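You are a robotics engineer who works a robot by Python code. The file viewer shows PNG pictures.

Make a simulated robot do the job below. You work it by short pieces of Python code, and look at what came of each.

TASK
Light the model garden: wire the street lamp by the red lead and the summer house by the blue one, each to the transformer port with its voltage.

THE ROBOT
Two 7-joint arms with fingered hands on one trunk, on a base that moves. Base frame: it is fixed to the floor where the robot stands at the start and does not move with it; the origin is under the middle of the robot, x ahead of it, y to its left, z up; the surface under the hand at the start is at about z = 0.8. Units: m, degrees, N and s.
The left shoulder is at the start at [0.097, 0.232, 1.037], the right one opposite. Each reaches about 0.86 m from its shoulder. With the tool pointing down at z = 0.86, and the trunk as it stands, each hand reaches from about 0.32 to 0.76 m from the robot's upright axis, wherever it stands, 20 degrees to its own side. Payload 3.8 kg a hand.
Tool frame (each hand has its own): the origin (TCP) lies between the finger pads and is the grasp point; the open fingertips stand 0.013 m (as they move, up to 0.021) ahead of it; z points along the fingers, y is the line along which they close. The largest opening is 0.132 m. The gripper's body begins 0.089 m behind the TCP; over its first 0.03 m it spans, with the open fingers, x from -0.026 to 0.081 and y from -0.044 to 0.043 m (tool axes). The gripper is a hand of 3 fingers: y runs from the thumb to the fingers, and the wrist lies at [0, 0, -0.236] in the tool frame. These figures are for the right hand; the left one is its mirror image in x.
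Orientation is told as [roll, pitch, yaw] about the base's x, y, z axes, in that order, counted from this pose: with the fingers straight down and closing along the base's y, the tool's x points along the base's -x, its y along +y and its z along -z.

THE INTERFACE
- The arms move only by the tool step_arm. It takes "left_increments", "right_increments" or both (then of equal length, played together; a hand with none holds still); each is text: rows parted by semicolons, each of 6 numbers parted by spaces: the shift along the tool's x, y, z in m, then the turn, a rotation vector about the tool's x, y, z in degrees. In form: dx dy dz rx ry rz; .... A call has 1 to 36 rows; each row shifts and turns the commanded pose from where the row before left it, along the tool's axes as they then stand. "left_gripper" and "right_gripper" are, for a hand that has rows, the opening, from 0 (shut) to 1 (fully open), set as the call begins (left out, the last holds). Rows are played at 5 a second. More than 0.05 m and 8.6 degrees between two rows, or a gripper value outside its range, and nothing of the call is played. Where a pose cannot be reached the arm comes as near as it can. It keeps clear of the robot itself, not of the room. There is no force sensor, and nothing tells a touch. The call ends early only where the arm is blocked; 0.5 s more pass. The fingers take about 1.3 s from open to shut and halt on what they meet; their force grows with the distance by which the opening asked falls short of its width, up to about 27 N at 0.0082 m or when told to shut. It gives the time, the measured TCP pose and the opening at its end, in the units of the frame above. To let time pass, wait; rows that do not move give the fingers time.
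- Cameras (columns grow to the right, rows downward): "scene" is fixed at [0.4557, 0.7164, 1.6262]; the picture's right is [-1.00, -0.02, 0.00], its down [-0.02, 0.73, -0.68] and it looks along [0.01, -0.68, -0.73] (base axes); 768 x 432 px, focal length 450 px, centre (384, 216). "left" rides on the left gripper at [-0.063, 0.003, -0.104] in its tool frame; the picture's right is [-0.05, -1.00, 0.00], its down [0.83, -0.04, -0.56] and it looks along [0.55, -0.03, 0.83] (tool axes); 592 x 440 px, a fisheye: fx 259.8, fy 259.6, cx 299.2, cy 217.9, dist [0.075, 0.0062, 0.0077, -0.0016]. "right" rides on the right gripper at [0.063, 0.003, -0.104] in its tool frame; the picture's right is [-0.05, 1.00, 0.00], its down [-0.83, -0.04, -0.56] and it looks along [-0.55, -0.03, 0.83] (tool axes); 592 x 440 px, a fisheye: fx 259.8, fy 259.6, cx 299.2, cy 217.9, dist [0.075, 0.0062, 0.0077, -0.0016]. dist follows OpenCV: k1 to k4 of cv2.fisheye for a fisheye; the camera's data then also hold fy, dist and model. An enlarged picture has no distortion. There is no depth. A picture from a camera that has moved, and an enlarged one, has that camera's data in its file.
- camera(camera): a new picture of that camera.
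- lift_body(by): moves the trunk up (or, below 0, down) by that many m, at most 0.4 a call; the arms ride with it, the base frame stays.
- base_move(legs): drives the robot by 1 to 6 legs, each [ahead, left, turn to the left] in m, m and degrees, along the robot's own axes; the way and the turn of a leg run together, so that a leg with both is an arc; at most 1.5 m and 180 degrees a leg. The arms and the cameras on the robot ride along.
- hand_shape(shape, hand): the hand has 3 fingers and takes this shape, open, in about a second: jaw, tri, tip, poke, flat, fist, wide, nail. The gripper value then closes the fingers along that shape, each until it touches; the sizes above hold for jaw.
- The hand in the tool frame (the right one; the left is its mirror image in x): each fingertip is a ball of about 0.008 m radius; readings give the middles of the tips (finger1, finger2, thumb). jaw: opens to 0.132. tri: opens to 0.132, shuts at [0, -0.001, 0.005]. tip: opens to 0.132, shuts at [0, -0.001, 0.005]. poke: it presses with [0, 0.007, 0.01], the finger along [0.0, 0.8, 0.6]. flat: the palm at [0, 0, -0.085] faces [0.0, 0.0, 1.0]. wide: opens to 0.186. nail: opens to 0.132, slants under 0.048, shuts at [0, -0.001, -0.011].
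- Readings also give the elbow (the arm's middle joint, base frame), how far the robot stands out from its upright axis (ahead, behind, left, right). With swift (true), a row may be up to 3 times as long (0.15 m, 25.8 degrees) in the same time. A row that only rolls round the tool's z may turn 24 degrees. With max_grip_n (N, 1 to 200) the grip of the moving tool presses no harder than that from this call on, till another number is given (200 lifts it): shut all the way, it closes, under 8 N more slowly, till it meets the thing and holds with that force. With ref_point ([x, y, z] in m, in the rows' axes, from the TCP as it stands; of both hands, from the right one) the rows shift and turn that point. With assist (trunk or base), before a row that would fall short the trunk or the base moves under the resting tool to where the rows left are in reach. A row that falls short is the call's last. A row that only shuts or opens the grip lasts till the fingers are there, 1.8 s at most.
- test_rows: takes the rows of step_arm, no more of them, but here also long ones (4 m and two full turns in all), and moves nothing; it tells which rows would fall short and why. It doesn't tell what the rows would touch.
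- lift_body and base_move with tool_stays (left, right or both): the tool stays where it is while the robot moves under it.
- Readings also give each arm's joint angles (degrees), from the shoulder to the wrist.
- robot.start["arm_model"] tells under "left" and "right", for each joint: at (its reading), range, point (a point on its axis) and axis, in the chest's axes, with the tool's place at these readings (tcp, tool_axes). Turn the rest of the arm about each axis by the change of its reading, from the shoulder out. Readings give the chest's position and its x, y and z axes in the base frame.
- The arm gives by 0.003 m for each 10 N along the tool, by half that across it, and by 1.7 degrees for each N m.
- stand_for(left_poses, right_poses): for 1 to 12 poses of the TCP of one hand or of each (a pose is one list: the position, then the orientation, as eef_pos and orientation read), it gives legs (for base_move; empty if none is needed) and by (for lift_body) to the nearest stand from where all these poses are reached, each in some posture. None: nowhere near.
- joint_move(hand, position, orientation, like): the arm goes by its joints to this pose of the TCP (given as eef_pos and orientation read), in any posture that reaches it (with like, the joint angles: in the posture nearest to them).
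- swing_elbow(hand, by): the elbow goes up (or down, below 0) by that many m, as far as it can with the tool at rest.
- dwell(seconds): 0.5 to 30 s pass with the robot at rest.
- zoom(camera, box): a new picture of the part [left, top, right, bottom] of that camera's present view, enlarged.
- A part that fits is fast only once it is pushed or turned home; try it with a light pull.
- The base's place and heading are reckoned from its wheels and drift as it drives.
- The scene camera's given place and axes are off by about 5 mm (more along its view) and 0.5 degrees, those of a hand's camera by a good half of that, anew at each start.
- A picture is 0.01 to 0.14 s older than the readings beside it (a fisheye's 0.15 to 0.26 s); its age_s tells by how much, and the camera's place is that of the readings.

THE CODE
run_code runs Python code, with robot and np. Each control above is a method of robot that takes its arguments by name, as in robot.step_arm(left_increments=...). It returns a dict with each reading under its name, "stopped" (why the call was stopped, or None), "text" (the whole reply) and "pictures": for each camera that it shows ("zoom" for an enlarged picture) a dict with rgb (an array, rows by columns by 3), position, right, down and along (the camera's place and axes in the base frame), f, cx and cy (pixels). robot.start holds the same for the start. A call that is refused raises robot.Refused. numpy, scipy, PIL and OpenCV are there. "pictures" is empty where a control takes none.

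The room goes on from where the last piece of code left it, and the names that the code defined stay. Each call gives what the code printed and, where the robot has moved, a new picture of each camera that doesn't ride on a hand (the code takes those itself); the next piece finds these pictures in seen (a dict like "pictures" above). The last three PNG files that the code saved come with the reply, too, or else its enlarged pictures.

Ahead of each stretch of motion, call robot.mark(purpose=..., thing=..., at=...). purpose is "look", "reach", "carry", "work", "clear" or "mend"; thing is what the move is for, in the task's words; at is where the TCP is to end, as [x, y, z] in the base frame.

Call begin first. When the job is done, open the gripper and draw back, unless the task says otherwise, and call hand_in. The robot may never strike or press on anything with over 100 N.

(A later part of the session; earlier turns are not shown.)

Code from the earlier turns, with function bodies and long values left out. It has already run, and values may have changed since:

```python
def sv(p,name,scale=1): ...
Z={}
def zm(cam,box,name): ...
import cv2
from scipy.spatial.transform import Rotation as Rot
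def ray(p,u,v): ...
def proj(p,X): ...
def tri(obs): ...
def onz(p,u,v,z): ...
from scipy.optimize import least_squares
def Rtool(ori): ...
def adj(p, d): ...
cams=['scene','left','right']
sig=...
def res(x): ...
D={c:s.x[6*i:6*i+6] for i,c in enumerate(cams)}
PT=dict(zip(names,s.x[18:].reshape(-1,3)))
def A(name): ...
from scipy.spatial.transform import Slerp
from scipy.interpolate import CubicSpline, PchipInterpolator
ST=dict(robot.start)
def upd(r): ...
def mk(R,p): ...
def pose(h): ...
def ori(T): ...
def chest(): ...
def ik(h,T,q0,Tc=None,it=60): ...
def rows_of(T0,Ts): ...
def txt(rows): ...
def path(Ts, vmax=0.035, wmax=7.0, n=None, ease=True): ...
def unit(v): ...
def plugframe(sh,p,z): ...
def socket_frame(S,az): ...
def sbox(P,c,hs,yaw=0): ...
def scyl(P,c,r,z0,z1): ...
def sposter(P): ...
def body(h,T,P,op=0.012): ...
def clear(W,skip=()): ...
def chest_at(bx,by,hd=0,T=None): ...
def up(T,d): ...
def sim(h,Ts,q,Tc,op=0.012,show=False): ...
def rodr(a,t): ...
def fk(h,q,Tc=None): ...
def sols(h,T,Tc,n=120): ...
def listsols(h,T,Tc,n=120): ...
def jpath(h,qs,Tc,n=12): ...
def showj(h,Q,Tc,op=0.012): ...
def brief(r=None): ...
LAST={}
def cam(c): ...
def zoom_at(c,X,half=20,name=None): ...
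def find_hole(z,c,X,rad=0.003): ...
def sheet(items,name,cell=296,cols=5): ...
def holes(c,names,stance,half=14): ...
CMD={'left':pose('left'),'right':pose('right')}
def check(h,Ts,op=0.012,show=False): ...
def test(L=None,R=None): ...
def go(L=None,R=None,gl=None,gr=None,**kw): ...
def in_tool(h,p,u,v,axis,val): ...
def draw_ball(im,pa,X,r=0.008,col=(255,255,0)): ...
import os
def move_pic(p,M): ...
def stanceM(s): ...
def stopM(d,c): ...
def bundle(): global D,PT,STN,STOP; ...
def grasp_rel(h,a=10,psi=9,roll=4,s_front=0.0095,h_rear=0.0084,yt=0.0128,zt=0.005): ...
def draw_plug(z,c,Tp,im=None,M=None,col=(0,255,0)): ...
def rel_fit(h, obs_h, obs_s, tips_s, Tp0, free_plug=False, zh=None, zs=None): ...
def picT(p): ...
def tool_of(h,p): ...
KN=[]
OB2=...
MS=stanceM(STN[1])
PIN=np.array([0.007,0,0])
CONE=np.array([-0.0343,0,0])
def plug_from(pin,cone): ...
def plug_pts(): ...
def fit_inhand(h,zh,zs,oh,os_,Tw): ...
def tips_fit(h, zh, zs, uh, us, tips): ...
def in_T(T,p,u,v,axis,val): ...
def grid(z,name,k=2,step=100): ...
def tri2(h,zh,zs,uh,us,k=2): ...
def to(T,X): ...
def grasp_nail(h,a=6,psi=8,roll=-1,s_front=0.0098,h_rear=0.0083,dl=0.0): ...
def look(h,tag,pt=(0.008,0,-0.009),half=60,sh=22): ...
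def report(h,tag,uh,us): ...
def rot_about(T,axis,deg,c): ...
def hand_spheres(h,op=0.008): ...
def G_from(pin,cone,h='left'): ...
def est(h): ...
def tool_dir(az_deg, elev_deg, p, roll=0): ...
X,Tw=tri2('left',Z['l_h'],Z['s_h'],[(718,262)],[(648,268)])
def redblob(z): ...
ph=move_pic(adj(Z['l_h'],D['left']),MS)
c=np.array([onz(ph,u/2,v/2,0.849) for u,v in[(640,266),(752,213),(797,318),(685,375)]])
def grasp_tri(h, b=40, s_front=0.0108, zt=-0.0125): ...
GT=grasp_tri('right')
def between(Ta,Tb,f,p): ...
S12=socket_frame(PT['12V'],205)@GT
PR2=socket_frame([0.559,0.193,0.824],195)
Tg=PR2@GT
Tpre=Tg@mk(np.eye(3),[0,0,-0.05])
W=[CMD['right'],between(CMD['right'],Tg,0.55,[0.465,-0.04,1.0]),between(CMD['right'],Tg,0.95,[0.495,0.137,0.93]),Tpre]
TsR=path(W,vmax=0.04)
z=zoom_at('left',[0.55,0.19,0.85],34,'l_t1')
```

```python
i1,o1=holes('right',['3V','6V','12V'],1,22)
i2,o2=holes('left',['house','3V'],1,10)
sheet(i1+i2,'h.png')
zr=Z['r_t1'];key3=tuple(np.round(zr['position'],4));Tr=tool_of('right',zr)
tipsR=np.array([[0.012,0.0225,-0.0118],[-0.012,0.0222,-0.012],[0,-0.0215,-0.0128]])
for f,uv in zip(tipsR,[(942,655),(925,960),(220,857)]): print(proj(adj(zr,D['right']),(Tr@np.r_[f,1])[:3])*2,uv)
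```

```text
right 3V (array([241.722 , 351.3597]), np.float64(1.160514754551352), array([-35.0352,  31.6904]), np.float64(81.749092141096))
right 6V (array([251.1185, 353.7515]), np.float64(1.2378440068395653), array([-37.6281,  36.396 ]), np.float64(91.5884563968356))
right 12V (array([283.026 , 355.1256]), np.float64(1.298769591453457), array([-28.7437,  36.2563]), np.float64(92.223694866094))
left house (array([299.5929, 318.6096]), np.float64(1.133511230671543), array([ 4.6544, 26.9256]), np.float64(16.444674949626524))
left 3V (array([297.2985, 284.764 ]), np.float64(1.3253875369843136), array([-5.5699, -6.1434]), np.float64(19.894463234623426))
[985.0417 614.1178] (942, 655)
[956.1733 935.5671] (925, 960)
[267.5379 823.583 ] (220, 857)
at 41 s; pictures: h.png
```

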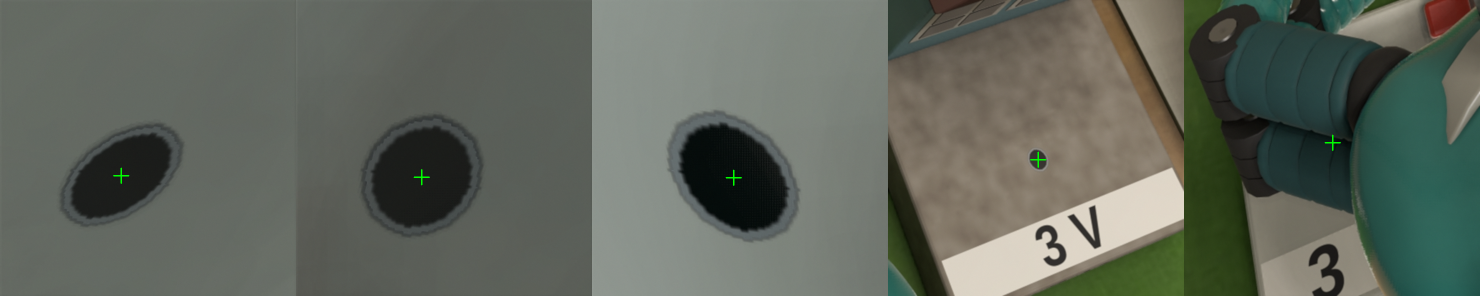

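```python
OB2+=[o[:6]+(o[3]['f']*0.001,) for o in o1]+[o[:6]+(o[3]['f']*0.001,) for o in i2 and o2[:1]]
for f,uv in zip(tipsR,[(942,655),(925,960),(220,857)]): KN.append(('right',zr,(Tr@np.r_[f,1])[:3],uv[0]/2,uv[1]/2,4.0,1,key3))
OB2+=[('6V','left',1,Z['l_d1'],728/2,1156/2,1.2),('12V','left',1,Z['l_d1'],952/2,1108/2,1.2)]
STOPSIG=[0.0009]*3+[np.radians(0.2)]*3
def bundle(verbose=True):
    global D,PT,STN,STOP
    names=sorted({o[0] for o in OB2});ns=max(o[2] for o in OB2)+1
    keys=sorted({tuple(np.round(o[3]['position'],4)) for o in OB2 if o[1]!='scene'}|{k[7] for k in KN})
    def un(x):
        Dd={c:x[6*i:6*i+6] for i,c in enumerate(cams)};i=18
        Sn=np.r_[np.zeros(3),x[i:i+3*(ns-1)]].reshape(-1,3);i+=3*(ns-1)
        Sp=dict(zip(keys,x[i:i+6*len(keys)].reshape(-1,6)));i+=6*len(keys)
        return Dd,Sn,Sp,dict(zip(names,x[i:].reshape(-1,3)))
    pre=[(n,c,sn,tuple(np.round(p['position'],4)),picT(p),p,np.array([u,v]),sg) for n,c,sn,p,u,v,sg in OB2]
    prk=[(c,picT(p),p,np.r_[Xw,1],np.array([u,v]),sg,sn,k) for c,p,Xw,u,v,sg,sn,k in KN]
    def pj(T,p,X):
        c=T[:3,:3].T@(X-T[:3,3])
        if p.get('model')=='fisheye':
            r=np.hypot(c[0],c[1]);th=np.arctan2(r,c[2]);k=p['dist'];td=th*(1+k[0]*th**2+k[1]*th**4+k[2]*th**6+k[3]*th**8)
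            return np.array([p['cx']+p['f']*td*c[0]/r,p['cy']+p['fy']*td*c[1]/r])
        return np.array([p['cx']+p['f']*c[0]/c[2],p['cy']+p['f']*c[1]/c[2]])
    def res(x):
        Dd,Sn,Sp,X=un(x);r=[];Ms={k:stopM(Sp[k],np.array(k)) for k in keys};Mn=[stanceM(s) for s in Sn]
        Dm={c:mk(Rot.from_rotvec(d[3:]).as_matrix(),d[:3]) for c,d in Dd.items()}
        for n,c,sn,k,T,p,uv,sg in pre:
            T=T@Dm[c]
            if c!='scene': T=Mn[sn]@Ms[k]@T
            r.append((pj(T,p,X[n])-uv)/sg)
        for c,T,p,Xw,uv,sg,sn,k in prk:
            if c=='scene': Xw=Mn[sn]@Ms[k]@Xw
            r.append((pj(T@Dm[c],p,Xw[:3])-uv)/sg)
        for c in cams: r.append(Dd[c]/sig[c])
        for a,b in zip(Sn[1:],Sn[:-1]): r.append((a-b)/[0.004,0.004,0.005])
        for k in keys: r.append(Sp[k]/STOPSIG)
        zs=np.array([X[n][2] for n in names if n[:2] in('r1','r2','b1','b2')]);r.append((zs-zs.mean())/0.0003)
        zs=np.array([X[n][2] for n in['3V','6V','12V','lamp','house']]);r.append((zs-zs.mean())/0.0001)
        return np.concatenate(r)
    x0=np.r_[np.concatenate([D[c] for c in cams]),np.concatenate([STN[min(i,len(STN)-1)] for i in range(1,ns)]),np.concatenate([STOP.get(k,np.zeros(6)) for k in keys]),np.concatenate([PT[n] for n in names])]
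    s=least_squares(res,x0,x_scale=0.001,loss='soft_l1',f_scale=2,max_nfev=20,diff_step=None)
    D,STN,STOP,PT=un(s.x);sd=un(np.sqrt(np.diag(np.linalg.inv(s.jac.T@s.jac))))[3]
    print('cost',s.cost,'max',np.abs(s.fun).max(),'stance',STN)
    for c in cams: print(c,D[c][:3],np.degrees(D[c][3:]))
    if verbose:
        for k in keys: print(np.array(k),(STOP[k][:3]*1000).round(1),np.degrees(STOP[k][3:]).round(2))
        for n in names: print(n,PT[n],sd[n])
bundle();MS=stanceM(STN[1])
def cal(z,c):
    p=adj(z,D[c])
    if c=='scene': return p
    k=tuple(np.round(z['position'],4));M=MS@stopM(STOP[k],np.array(k)) if k in STOP else MS
    return move_pic(p,M)
def tool_cal(h,z):
    k=tuple(np.round(z['position'],4));M=MS@stopM(STOP[k],np.array(k)) if k in STOP else MS
    return M@tool_of(h,z)
pr=cal(zr,'right');pl=cal(Z['l_t1'],'left');Tw=tool_cal('right',zr);print(Tw[:3,3])
for n,a,b in[('low',(942,655),(537,980)),('up',(925,960),(449,760)),('thumb',(220,857),(930,642)),('cone',(496,671),(600,362)),('rear c1',(437,548),(663,425)),('rear c2',(574,556),(567,475)),('front c',(587,281),(556,570))]:
    X,e=tri([(pr,a[0]/2,a[1]/2),(pl,b[0]/2,b[1]/2)]);print(n,X,e,to(Tw,X)*1000)
```

```text
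cost 38.032537156168466 max 2.3461240168925417 stance [[ 0.      0.      0.    ]
 [ 0.0005 -0.0009  0.0026]]
scene [ 0.0027 -0.0002 -0.0041] [0.7375 0.129  0.317 ]
left [ 0.0001 -0.0024  0.0005] [-0.095   0.0219  0.0411]
right [ 0.0017 -0.0028  0.0002] [ 0.1865 -0.1183  0.2148]
[0.3846 0.2771 1.1968] [ 0.1 -0.1  0.1] [-0.06 -0.04 -0.  ]
[0.4242 0.1623 0.912 ] [-0.1 -0.  -0. ] [ 0.01  0.01 -0.07]
[ 0.4485 -0.2702  1.1263] [-0.1 -1.  -0.2] [-0.01  0.12 -0.06]
[ 0.4486 -0.1511  1.1263] [0.1 0.3 0.1] [-0.01 -0.02 -0.09]
[0.4698 0.2117 1.2544] [ 0.3 -0.   0. ] [-0.   -0.13  0.05]
[0.5907 0.2703 1.1699] [-0.  -0.3 -1.3] [ 0.18 -0.01  0.  ]
[0.5911 0.1499 1.1689] [-0.  -0.4  0.4] [ 0.05  0.05 -0.18]
[0.6538 0.1527 0.9924] [ 0.1  0.8 -0.8] [0.15 0.38 0.23]
[0.655  0.1543 0.9072] [-0.3  0.8  2.1] [ 0.2  -0.01  0.01]
12V [0.4759 0.1509 0.8377] [0.001  0.0009 0.0006]
3V [0.4718 0.2228 0.8378] [0.0011 0.0009 0.0006]
6V [0.4738 0.1868 0.8378] [0.001  0.0009 0.0006]
b1cone [ 0.3209 -0.4037  0.807 ] [0.0019 0.0024 0.0008]
b1pin [ 0.2796 -0.4026  0.8069] [0.002  0.0025 0.0008]
b2cone [ 0.3194 -0.4541  0.807 ] [0.002  0.0026 0.0008]
b2pin [ 0.2784 -0.4533  0.8069] [0.002  0.0026 0.0008]
button [0.5002 0.182  0.8442] [0.0011 0.0009 0.001 ]
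house [0.5047 0.0314 0.8378] [0.0011 0.0009 0.0006]
lamp [0.4881 0.3257 0.8377] [0.0011 0.001  0.0006]
lamptop [0.5307 0.3282 1.0424] [0.0009 0.0009 0.0008]
r1cone [0.6614 0.2211 0.8071] [0.0011 0.0009 0.0007]
r1pin [0.6558 0.2623 0.8069] [0.0012 0.001  0.0007]
r2cone [0.7108 0.2275 0.8071] [0.0012 0.001  0.0008]
r2pin [0.7055 0.2689 0.8069] [0.0012 0.001  0.0008]
wellslot [0.3469 0.1578 0.8596] [0.0011 0.001  0.0009]
[0.5363 0.1901 0.8726]
low [0.5149 0.2067 0.8746] [0.0007 0.0007] [ 11.3949  21.6519 -11.8901]
up [0.5319 0.2114 0.8894] [0.0006 0.0006] [-11.6224  21.8274 -11.8997]
thumb [0.5321 0.167  0.8827] [0.0002 0.0002] [  1.1596 -21.1999 -14.3122]
cone [0.5699 0.1909 0.8566] [0.0003 0.0003] [-14.6741  -8.0886  33.1776]
rear c1 [0.5645 0.1852 0.8475] [0.0002 0.0002] [ -3.7335 -12.247   35.8194]
rear c2 [0.5615 0.196  0.849 ] [0.0007 0.0007] [-4.6567 -1.0222 34.7057]
front c [0.5579 0.1976 0.8245] [0.0005 0.0005] [13.5014  1.3108 51.5147]
at 41 s; pictures: none, as the robot has not moved
```

```python
p=unit([-0.145,0.065,-0.987]);PR2=plugframe([0.5648,0.1934,0.8225],p,[0.965,0.26,0])
print(proj(pr,(PR2@np.r_[PIN,1])[:3])*2,proj(pr,(PR2@np.r_[CONE,1])[:3])*2)
def grasp_tri(h,b=40,s_front=0.0108,zt=-0.0125,yc=-0.001):
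    sx=1 if h=='right' else -1;br=np.radians(b)
    p=np.array([sx*np.sin(br),0,np.cos(br)]);c=np.array([0,yc,zt])
    s_c=s_front+0.012*np.sin(br)
    return np.linalg.inv(plugframe(c+p*s_c,p,[0,0,1]))
GT=grasp_tri('right',b=42,zt=-0.0122)
Tg=PR2@GT;print(Tg[:3,3],ori(Tg))
CMD['right']=Tw
TsR=path([Tw,Tg],vmax=0.015,wmax=2.5);check('right',TsR,0.027)
if test(R=TsR):
    r=go(R=TsR)
    cam('right');cam('left')
    z=zoom_at('right',(pose('right')@[0.003,0,-0.008,1])[:3],80,'r_t2');grid(z,'r_t2.png')
    z=zoom_at('left',[0.565,0.192,0.845],24,'l_t2');grid(z,'l_t2.png')
```

```text
[523.3761 227.0876] [495.8992 668.6937]
[0.5738 0.1959 0.8312] [  7.0784 -34.7215  11.0335]
right n 6 sim [133.  -9. -84.  37.  72. -64. -21.] 0.0 [ 0.3369 -0.1351  1.0432] {'fing': ('button', 0.025), 'hand': ('trafo', 0.025), 'arm': ('posts', 0.086)}
['every row is in reach']
right t 42.4 pos [0.5734, 0.1946, 0.8296] err mm [-0.4 -1.3 -1.6] deg [-0.35 -0.25  0.09] w 0.0266 tips [[0.012, 0.0231, -0.011], [-0.0123, 0.0225, -0.0115], [-0.0009, -0.0211, -0.0121]] q [132.6, -9.1, -83.5, 37.9, 70.4, -64.6, -21.1] elbow [0.3376, -0.136, 1.0416] chest [0.0516, -0.1214, 1.0235]
at 42 s; pictures: scene, r_t2.png, l_t2.png
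```

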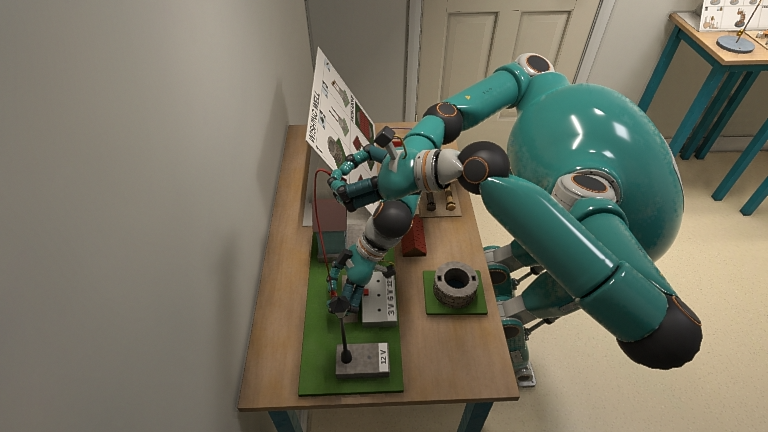

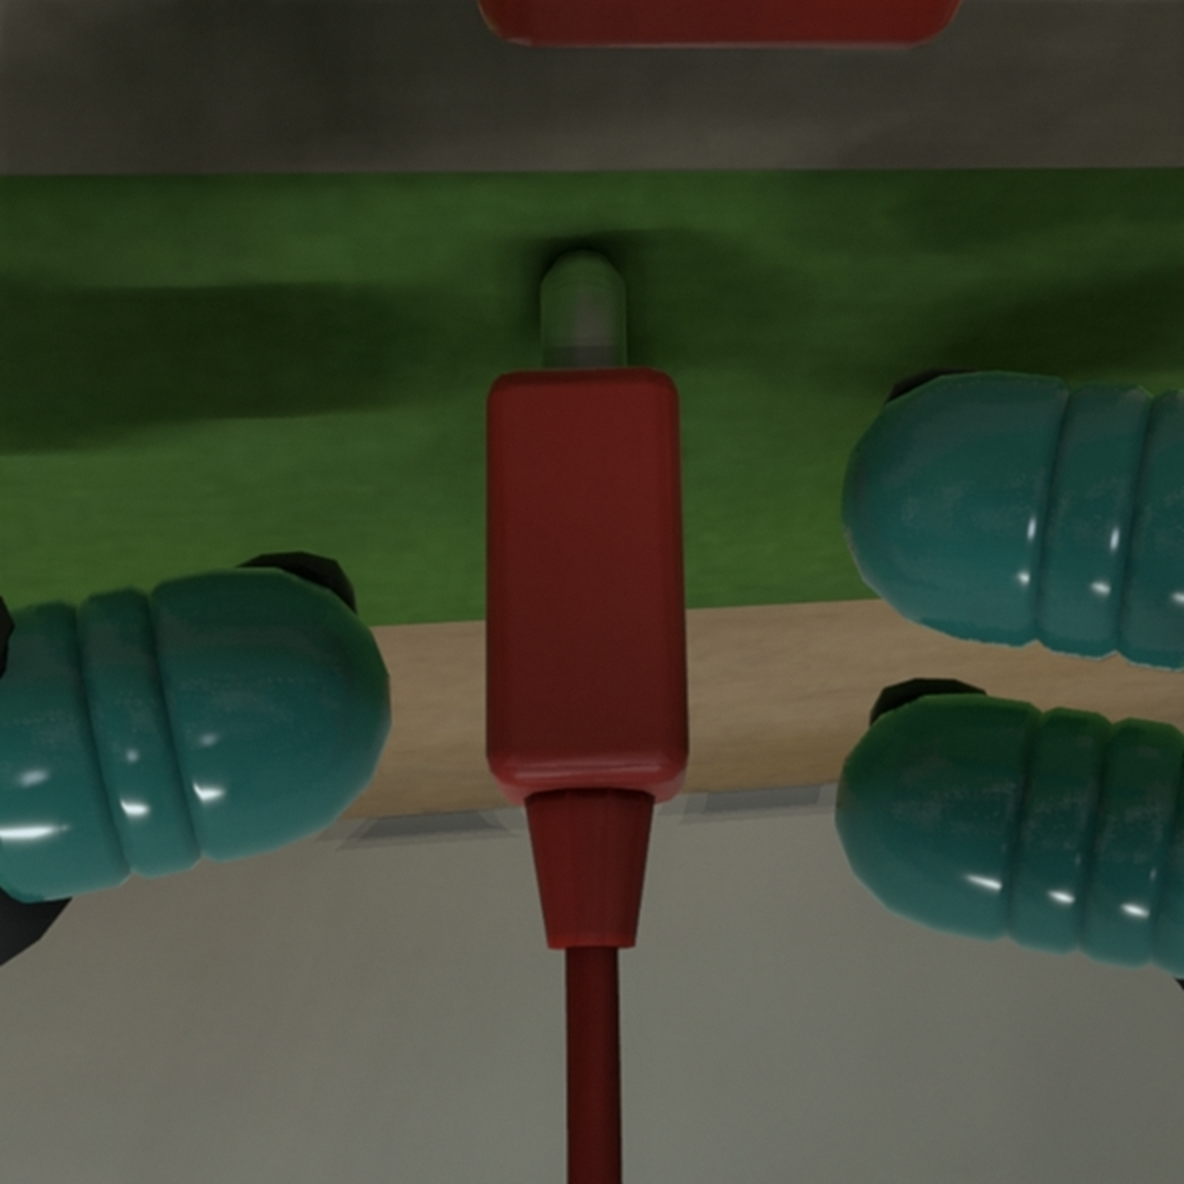

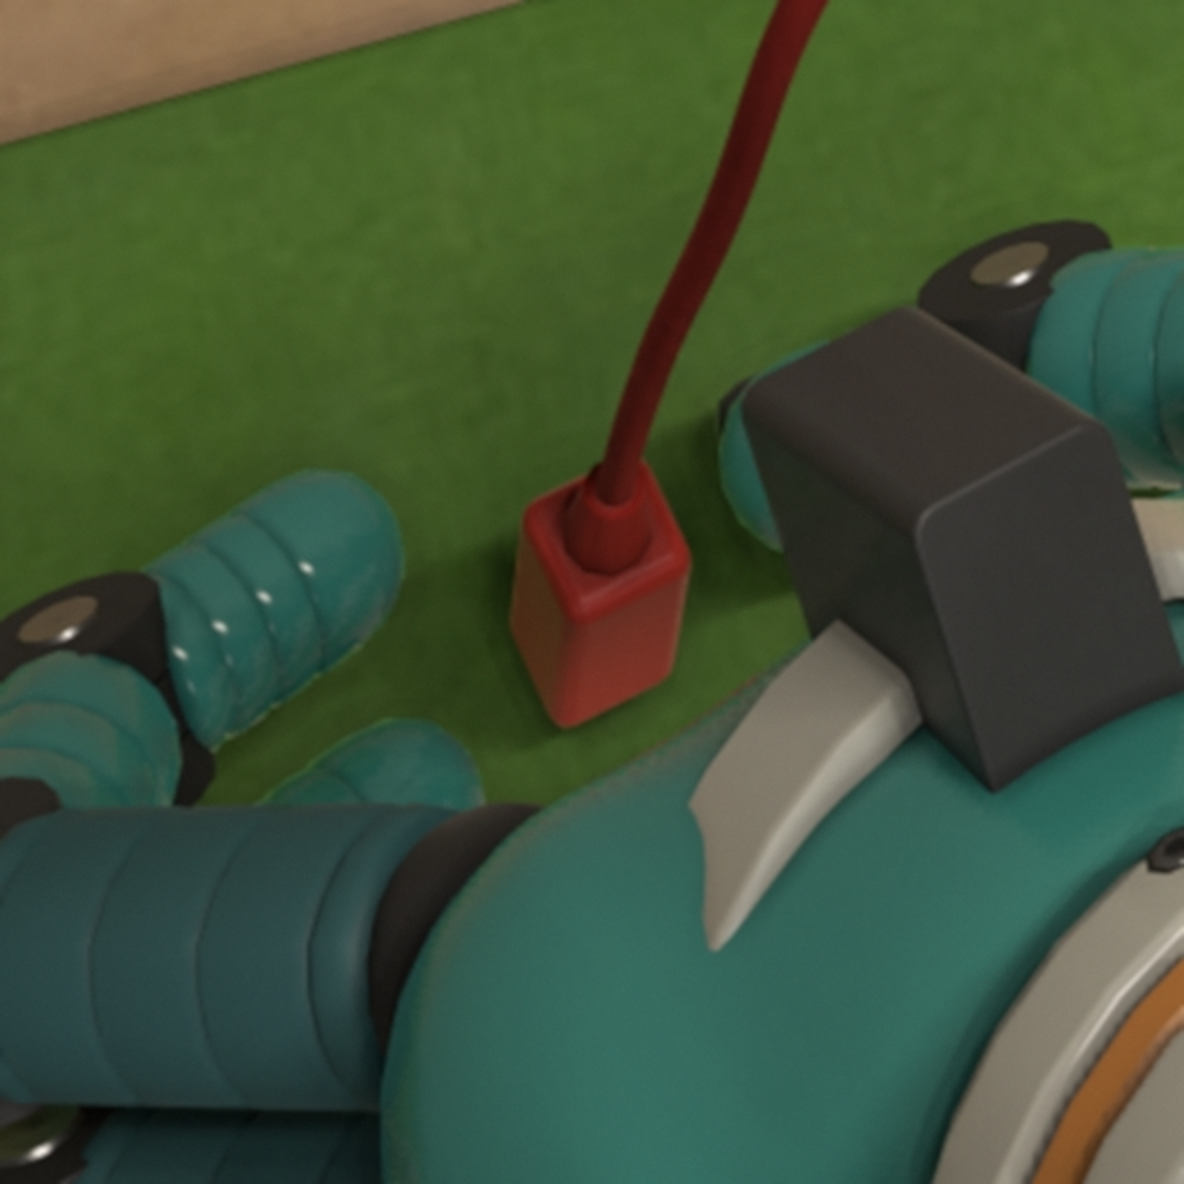

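```python
zr=Z['r_t2'];pr=cal(zr,'right');pl=cal(Z['l_t2'],'left');Tw=tool_cal('right',zr);print(Tw[:3,3]);XX={}
for n,a,b in[('low',(976,508),(405,800)),('up',(957,815),(322,556)),('thumb',(247,712),(812,457)),('cone',(592,943),(619,482)),('c1',(489,772),(691,560)),('c2',(688,770),(580,620)),('fc',(679,375),(566,729))]:
    X,e=tri([(pr,a[0]/2,a[1]/2),(pl,b[0]/2,b[1]/2)]);XX[n]=X;print(n,X,e,to(Tw,X)*1000,to(PR2,X)*[-1000,1000,1000])
# single-camera check from the known length
def mono(pz,uv_pin,uv_cone,dirn,L=0.0418):
    (o,d1),(o,d2)=ray(pz,*uv_pin),ray(pz,*uv_cone)
    t=np.linalg.lstsq(np.c_[d1,-d2],dirn*L,rcond=None)[0];return o+t[0]*d1,o+t[1]*d2
a,b=mono(pr,(583/2,293/2),(592/2,943/2),PR2[:3,0]);print(to(PR2,a)*1000,to(PR2,b)*1000)
```

```text
[0.574  0.1956 0.8307]
low [0.5518 0.2118 0.8363] [0.0002 0.0002] [ 11.9583  21.8602 -12.7679] [10.5402 22.3943 -9.1224]
up [0.5701 0.2156 0.8492] [0.0002 0.0002] [-10.7572  21.8917 -12.6646] [25.7135 22.6384  7.7808]
thumb [0.5706 0.1721 0.8398] [0.0004 0.0004] [  1.4354 -20.8323 -14.5484] [ 19.3189 -20.1903  -2.3371]
cone [0.5686 0.1905 0.8559] [0.0001 0.0001] [ -9.175   -1.1713 -24.5482] [33.6712 -0.391  -1.2719]
c1 [0.563  0.1848 0.8468] [0.0003 0.0003] [  1.4254  -6.0103 -21.4033] [24.2686 -5.3417 -6.9954]
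c2 [0.5601 0.1952 0.8483] [0.0001 0.0001] [  1.2033   4.9336 -21.8489] [24.6468  5.6055 -7.1768]
fc [0.5564 0.1971 0.8249] [0.0001 0.0001] [17.2242  5.5173 -4.3948] [ 0.9508  5.9696 -7.3333]
[8.2941 0.0979 0.8148] [-33.5002  -0.3895   0.7904]
at 42 s; pictures: none, as the robot has not moved
```

```python
Tg=CMD['right']@mk(np.eye(3),[0.0002,-0.0005,0.0002])
r=go(R=[Tg,Tg,Tg,Tg],gr=0.0,max_grip_n=6)
cam('right');cam('left')
z=zoom_at('right',(pose('right')@[0.003,0,-0.008,1])[:3],80,'r_t3');grid(z,'r_t3.png')
z=zoom_at('left',[0.565,0.192,0.845],24,'l_t3');grid(z,'l_t3.png')
print(ST['left_width'],ST['left_fingertips'])
```

```text
right t 44.3 pos [0.5733, 0.1945, 0.8295] err mm [-0.5 -1.  -1.4] deg [-0.35 -0.25  0.19] w 0.0078 tips [[0.0117, 0.0116, -0.0108], [-0.0124, 0.0111, -0.0114], [0.0009, -0.0134, -0.0122]] q [132.7, -9.1, -83.6, 38.0, 70.4, -64.6, -21.0] elbow [0.3376, -0.136, 1.0416] chest [0.0517, -0.1215, 1.0235]
0.0037 [[-0.0127, 0.0074, -0.0119], [0.0119, 0.0104, -0.0111], [-0.0003, -0.013, -0.0122]]
at 44 s; pictures: scene, r_t3.png, l_t3.png
```

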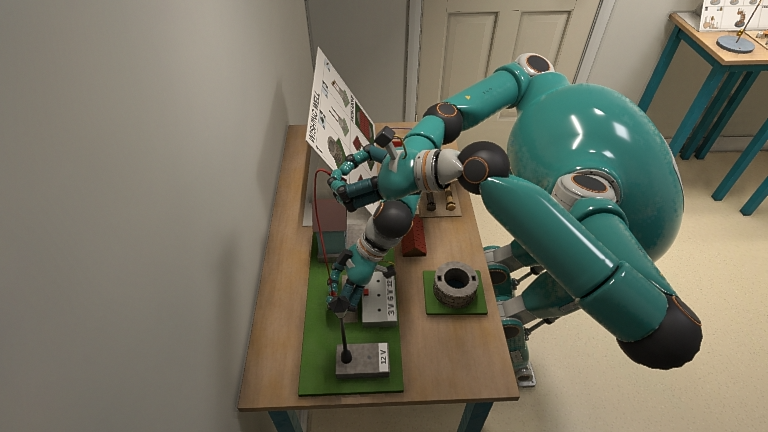

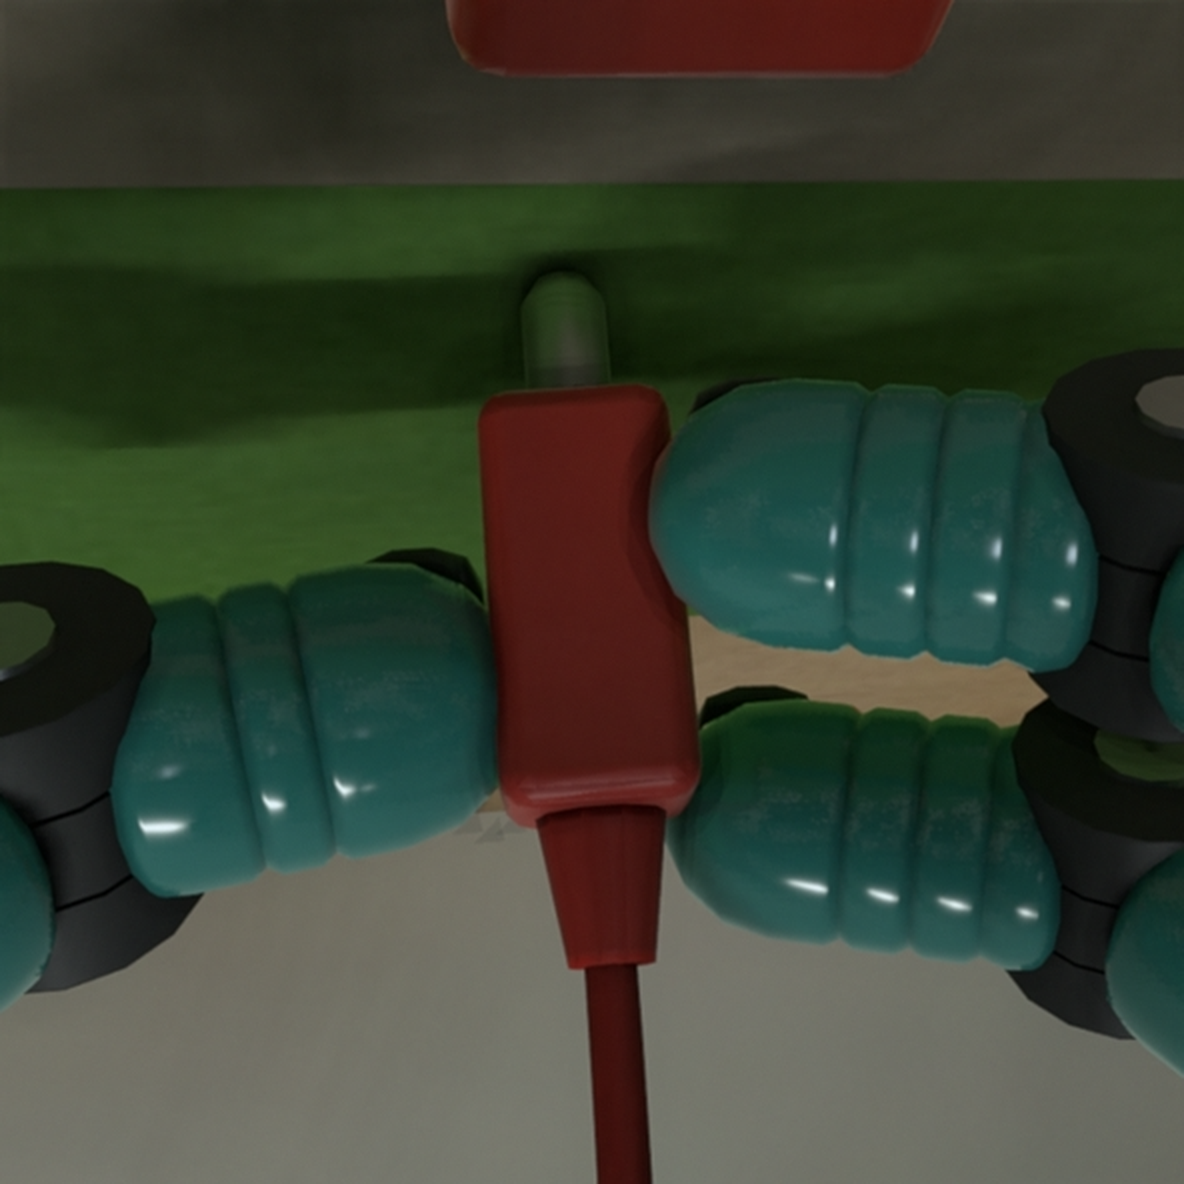

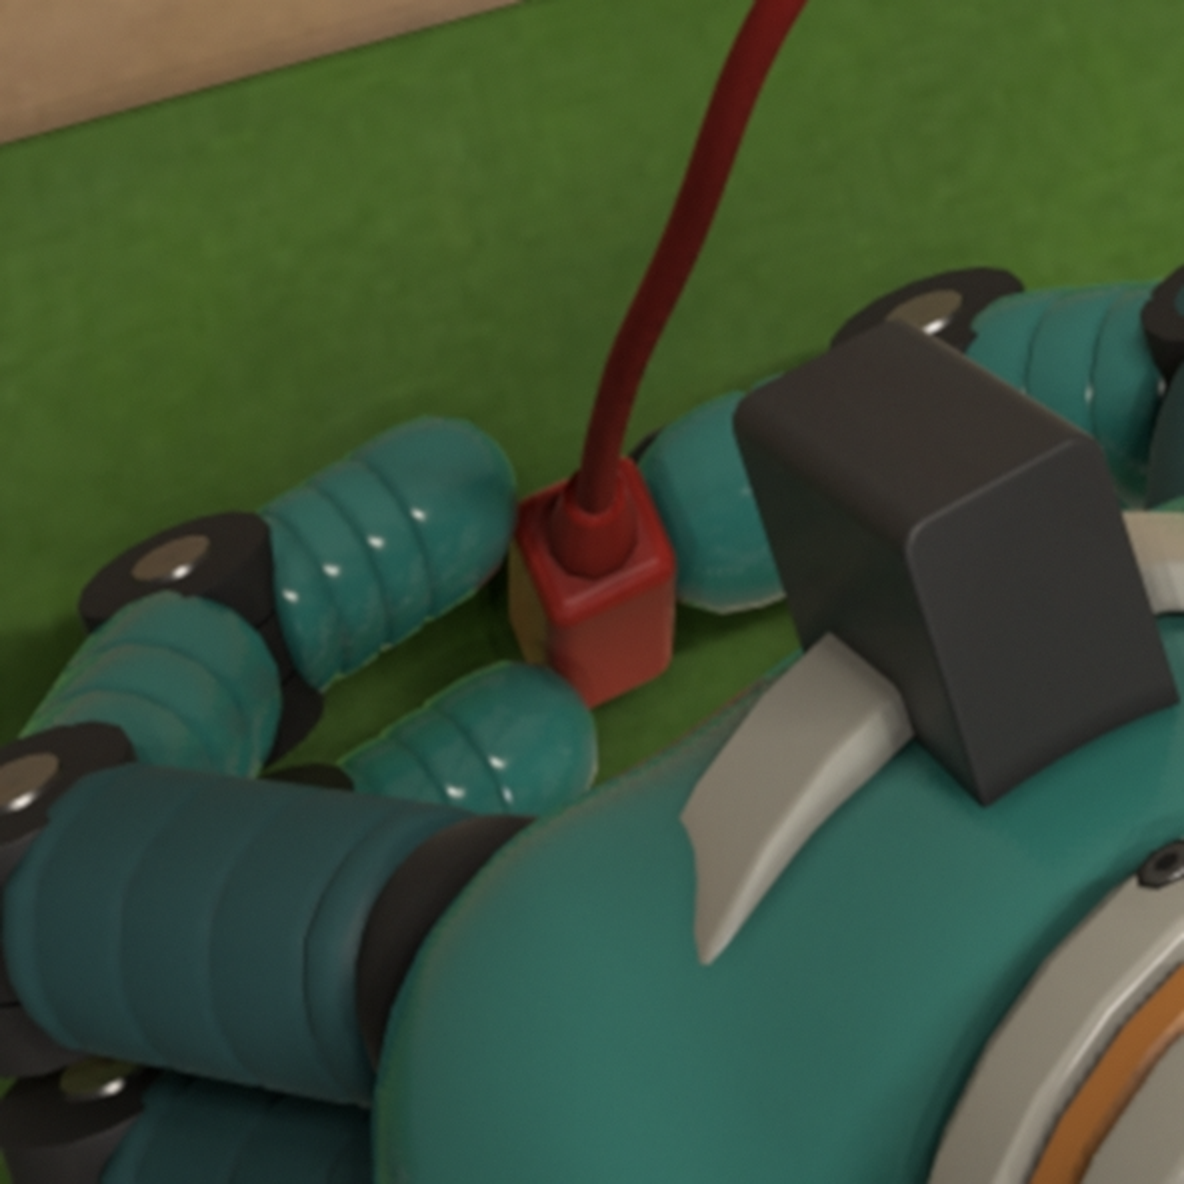

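```python
look('left','e1')
```

```text
at 44 s; pictures: l_e1.png, s_e1.png
```

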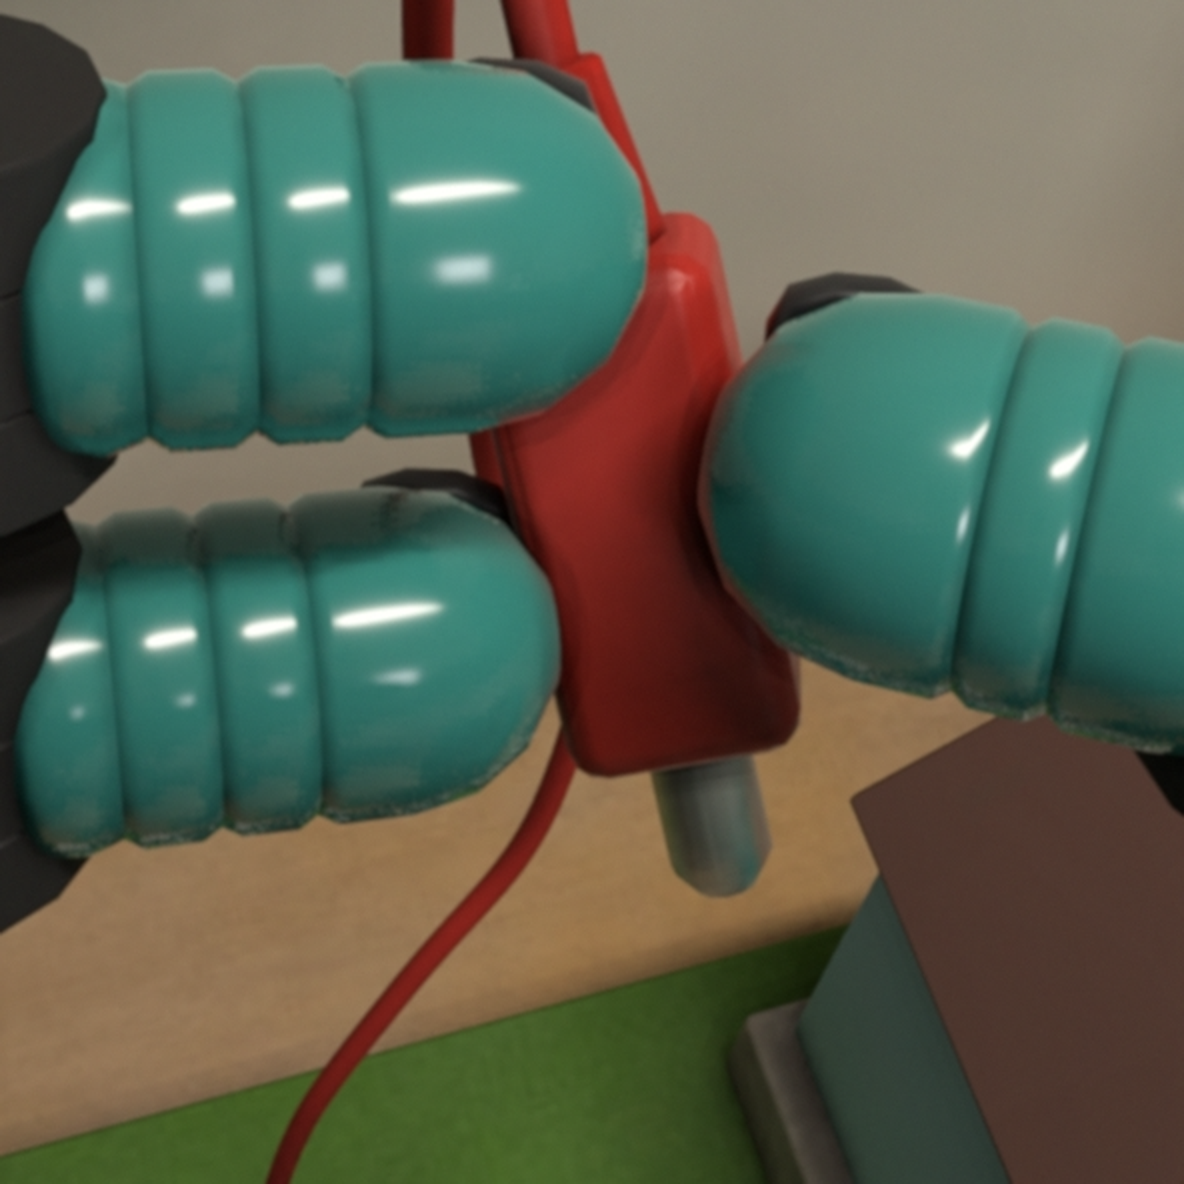

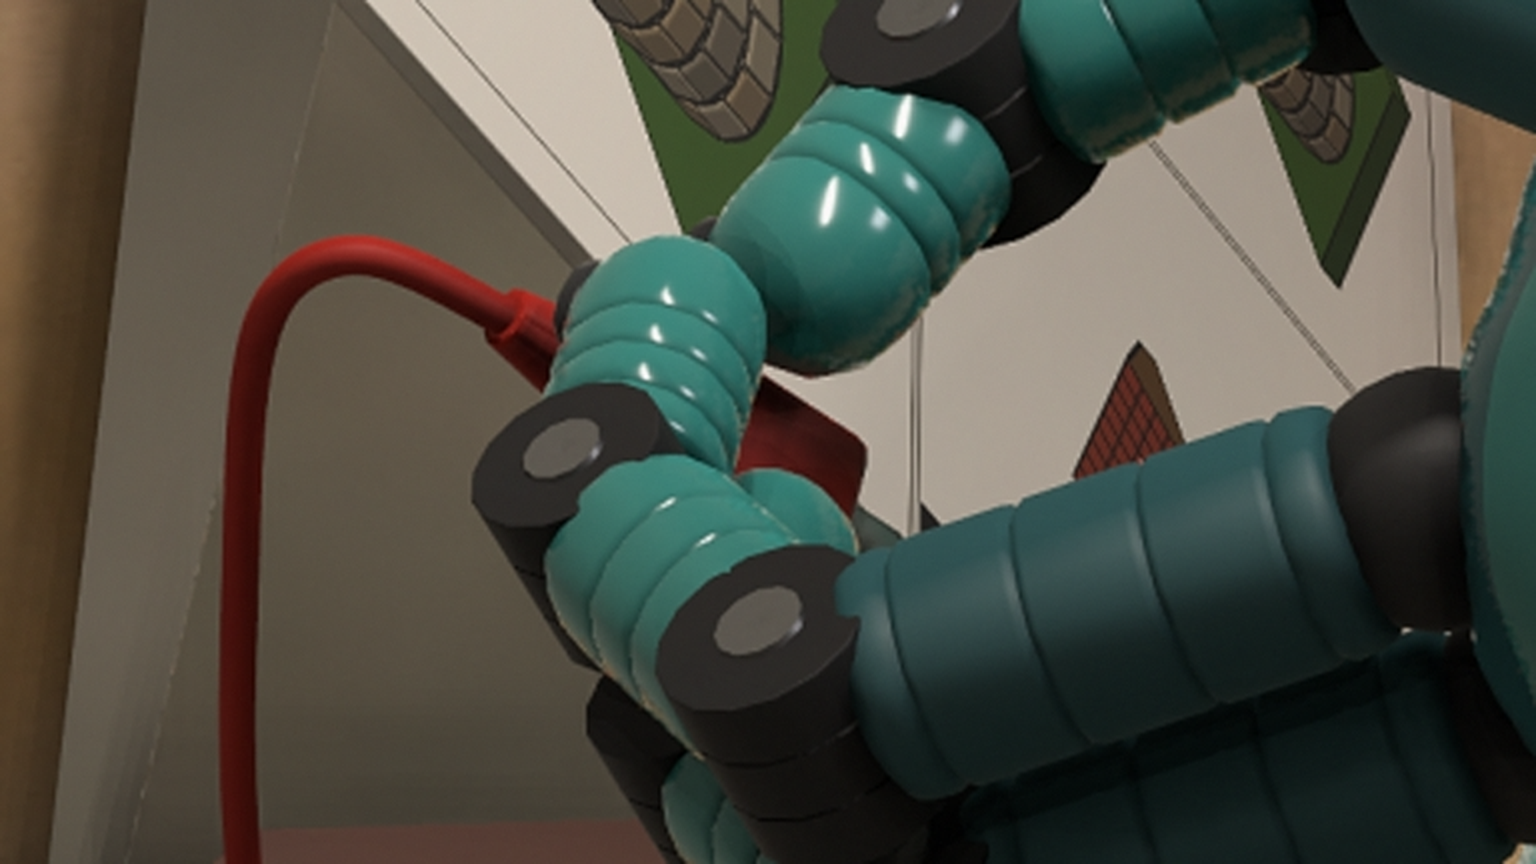

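```python
def tool_dirR(az_deg,elev_deg,p,roll=0): return tool_dir(az_deg,elev_deg,p,roll)  # same axes; the right camera is then underneath
def path2(WL,WR,n):
    return path(WL,n=n),path(WR,n=n)
def sync(Ws,times,n):
    # both hands through waypoints at shared times, eased
    out=[];g=np.linspace(0,1,401);v=np.clip(np.minimum(g,1-g)/0.15,0.12,1);c=np.r_[0,np.cumsum((v[1:]+v[:-1])/2)]
    u=np.interp(np.arange(1,n+1)/n,g,c/c[-1])*times[-1]
    for W in Ws:
        fp=CubicSpline(times,[T[:3,3] for T in W],bc_type='natural');fr=Slerp(times,Rot.from_matrix([T[:3,:3] for T in W]))
        out.append([mk(fr(min(s,times[-1])).as_matrix(),fp(s)) for s in u])
    return out
def check2(L,R,opl=0.008,opr=0.008,show=False):
    ql=np.array(ST['left_joint angles']);qr=np.array(ST['right_joint angles']);Tc=chest();dm=9;dd=[]
    for Tl,Tr in zip(L,R):
        ql,el,Pl=ik('left',Tl,ql,Tc);qr,er,Pr=ik('right',Tr,qr,Tc)
        A_=np.concatenate(body('left',Tl,Pl,opl));B_=np.concatenate(body('right',Tr,Pr,opr))
        d=(np.linalg.norm(A_[:,None,:3]-B_[None,:,:3],axis=2)-A_[:,None,3]-B_[None,:,3]).min();dm=min(dm,d);dd.append(np.linalg.norm(Tl[:3,3]-Tr[:3,3]))
        if show: print(Tl[:3,3].round(3),ql.round(),Tr[:3,3].round(3),qr.round(),round(d,3),round(dd[-1],3))
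    print('min gap between arms',round(dm,3),'TCP distance max',round(max(dd),3))
    for h,Ts,op in(('left',L,opl),('right',R,opr)):
        check(h,Ts,op);r=rows_of(CMD[h],Ts);print('  step max',np.linalg.norm(r[:,:3],axis=1).max().round(3),np.linalg.norm(r[:,3:],axis=1).max().round(1))
CMD['left']=est('left')
WL=[CMD['left'],tool_dir(-18,26,[0.485,0.245,1.11],-5),tool_dir(-17,35,[0.465,0.265,1.01],-3),tool_dir(-16,41,[0.515,0.235,0.915],0),tool_dir(-15,43,[0.568,0.21,0.846],0)]
WR=[CMD['right'],tool_dir(15,51,[0.535,0.135,0.915]),tool_dir(22,47,[0.52,0.075,1.025]),tool_dir(35,42,[0.535,0.12,1.10]),tool_dir(45,39,[0.548,0.18,1.125])]
L,R=sync([WL,WR],[0,1,2,3,4],20)
check2(L,R,show=True);test(L,R)
```

```text
[0.537 0.183 1.158] [129. 118. -63. 125. -89.  47. -52.] [0.572 0.193 0.834] [133.  -8. -83.  40.  70. -65. -20.] 0.107 0.326
[0.53  0.191 1.153] [129. 120. -64. 125. -86.  47. -55.] [0.567 0.187 0.843] [134.  -6. -84.  45.  70. -67. -17.] 0.097 0.313
[0.519 0.205 1.146] [129. 124. -65. 126. -82.  47. -59.] [0.559 0.176 0.858] [135.  -2. -84.  52.  69. -69. -14.] 0.084 0.292
[0.506 0.221 1.135] [130. 127. -66. 126. -78.  47. -64.] [0.549 0.162 0.877] [137.   1. -84.  60.  69. -72. -11.] 0.072 0.268
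[0.493 0.236 1.122] [130. 131. -68. 127. -75.  46. -68.] [0.541 0.147 0.898] [140.   5. -84.  66.  69. -75.  -8.] 0.069 0.245
[0.482 0.248 1.105] [130. 134. -71. 128. -73.  46. -72.] [0.533 0.13  0.921] [141.   9. -83.  72.  70. -78.  -7.] 0.079 0.224
[0.473 0.257 1.084] [130. 137. -73. 129. -72.  46. -76.] [0.527 0.112 0.947] [143.  14. -81.  79.  70. -79.  -7.] 0.094 0.207
[0.466 0.263 1.061] [129. 139. -76. 131. -72.  45. -78.] [0.523 0.095 0.973] [144.  19. -80.  85.  71. -80.  -7.] 0.1 0.198
[0.463 0.266 1.035] [128. 140. -78. 132. -73.  44. -79.] [0.52  0.081 1.   ] [146.  22. -78.  88.  73. -81.  -9.] 0.103 0.196
[0.465 0.265 1.01 ] [126. 139. -81. 134. -76.  42. -78.] [0.52  0.075 1.025] [147.  24. -77.  89.  74. -81. -12.] 0.109 0.198
[0.472 0.261 0.985] [123. 137. -83. 135. -81.  39. -75.] [0.522 0.077 1.048] [148.  26. -75.  88.  75. -79. -16.] 0.116 0.2
[0.483 0.254 0.962] [121. 134. -85. 135. -87.  37. -71.] [0.525 0.086 1.067] [149.  26. -74.  85.  75. -78. -21.] 0.125 0.202
[0.497 0.245 0.94 ] [118. 130. -86. 134. -94.  35. -65.] [0.529 0.1   1.084] [149.  25. -73.  82.  76. -76. -26.] 0.119 0.207
[0.511 0.237 0.92 ] [ 117.  125.  -87.  133. -100.   35.  -59.] [0.534 0.116 1.097] [150.  23. -72.  78.  76. -74. -30.] 0.108 0.216
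[0.525 0.23  0.902] [ 115.  121.  -89.  132. -107.   34.  -54.] [0.538 0.131 1.107] [150.  21. -71.  74.  77. -72. -35.] 0.103 0.228
[0.538 0.223 0.885] [ 114.  117.  -90.  131. -112.   33.  -48.] [0.541 0.146 1.114] [150.  19. -70.  70.  78. -70. -39.] 0.106 0.242
[0.55  0.218 0.869] [ 113.  113.  -92.  129. -117.   33.  -44.] [0.544 0.16  1.119] [150.  17. -70.  66.  78. -68. -43.] 0.114 0.257
[0.56  0.213 0.856] [ 113.  111.  -92.  128. -120.   33.  -41.] [0.546 0.171 1.123] [150.  16. -69.  63.  79. -67. -46.] 0.124 0.27
[0.566 0.211 0.849] [ 112.  109.  -93.  127. -122.   33.  -39.] [0.548 0.178 1.124] [150.  15. -69.  61.  79. -66. -48.] 0.127 0.278
[0.568 0.21  0.846] [ 112.  108.  -93.  126. -122.   33.  -39.] [0.548 0.18  1.125] [150.  15. -68.  60.  79. -65. -49.] 0.127 0.281
min gap between arms 0.069 TCP distance max 0.326
left n 20 sim [ 112.  108.  -93.  126. -122.   33.  -39.] 0.0001 [0.1705 0.4195 1.1025] {'fing': ('lantern', 0.019), 'hand': ('lantern', 0.042), 'arm': ('lantern', 0.084)}
  step max 0.027 2.2
right n 20 sim [150.  15. -68.  60.  79. -65. -49.] 0.0 [ 0.3586 -0.2284  1.1826] {'fing': ('house', 0.005), 'hand': ('trafo', 0.028), 'arm': ('posts', 0.087)}
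  step max 0.032 3.3
['every row is in reach']
at 44 s; pictures: scene
```

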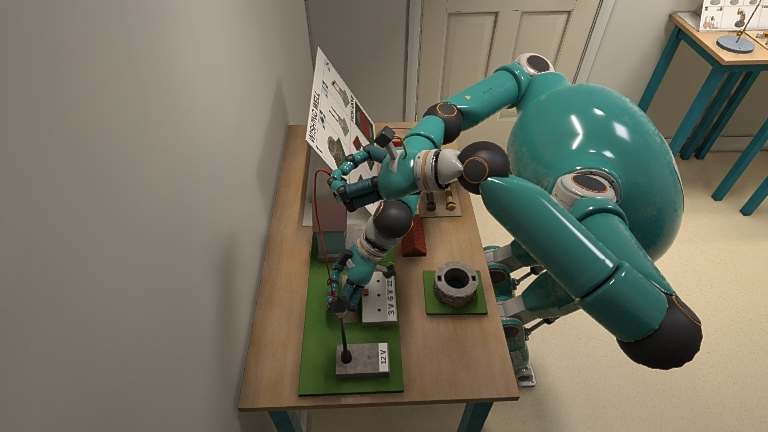

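```python
WL=[CMD['left'],tool_dir(-18,26,[0.485,0.245,1.115],-5),tool_dir(-17,35,[0.462,0.258,1.015],-3),tool_dir(-16,41,[0.512,0.228,0.915],0),tool_dir(-15,43,[0.568,0.208,0.846],0)]
WR=[CMD['right'],tool_dir(17,51,[0.518,0.145,0.918]),tool_dir(26,47,[0.495,0.082,1.03]),tool_dir(37,42,[0.525,0.12,1.10]),tool_dir(45,39,[0.548,0.18,1.125])]
L,R=sync([WL,WR],[0,1,2,3,4],19)
check2(L,R)
if test(L,R):
    robot.mark(purpose='mend',thing='red lead: first plug pivoted in the pinch, stand it on the mat to grip anew',at=list(L[-1][:3,3]))
    r=go(L,R)
    look('left','e2',half=80)
    z=zm('scene',[235,135,465,375],'s_cord');grid(z,'s_cord.png')
    cam('right');z=zoom_at('right',(pose('right')@[0.003,0,-0.008,1])[:3],110,'r_e2');grid(z,'r_e2.png');os.remove('s_e2.png')
```

```text
min gap between arms 0.073 TCP distance max 0.325
left n 19 sim [ 111.  108.  -92.  126. -123.   33.  -38.] 0.0001 [0.1717 0.4193 1.1022] {'fing': ('button', 0.024), 'hand': ('trafo', 0.044), 'arm': ('lantern', 0.085)}
  step max 0.03 2.3
right n 19 sim [150.  14. -68.  60.  79. -66. -49.] 0.0001 [ 0.3588 -0.2283  1.1821] {'fing': ('house', 0.019), 'hand': ('trafo', 0.028), 'arm': ('posts', 0.088)}
  step max 0.035 3.0
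['every row is in reach']
left t 48.6 pos [0.5685, 0.205, 0.8466] err mm [ 0.5 -3.   0.6] deg [-0.38 -0.11 -0.37] w 0.0036 tips [[-0.0127, 0.0074, -0.0119], [0.0118, 0.0103, -0.0103], [-0.0003, -0.013, -0.0122]] q [109.1, 107.7, -90.5, 126.1, -123.1, 32.3, -37.8] elbow [0.1724, 0.421, 1.1038] chest [0.0513, -0.1218, 1.0246]
right t 48.6 pos [0.5466, 0.1794, 1.1245] err mm [-1.4 -0.6 -0.5] deg [-0.18 -0.18 -0.01] w 0.008 tips [[0.0117, 0.0116, -0.0108], [-0.0124, 0.0111, -0.0114], [0.0009, -0.0134, -0.0122]] q [150.0, 14.7, -68.9, 60.6, 79.3, -65.2, -48.4] elbow [0.3559, -0.23, 1.1825] chest [0.0513, -0.1218, 1.0246]
at 49 s; pictures: scene, l_e2.png, s_cord.png, r_e2.png
```

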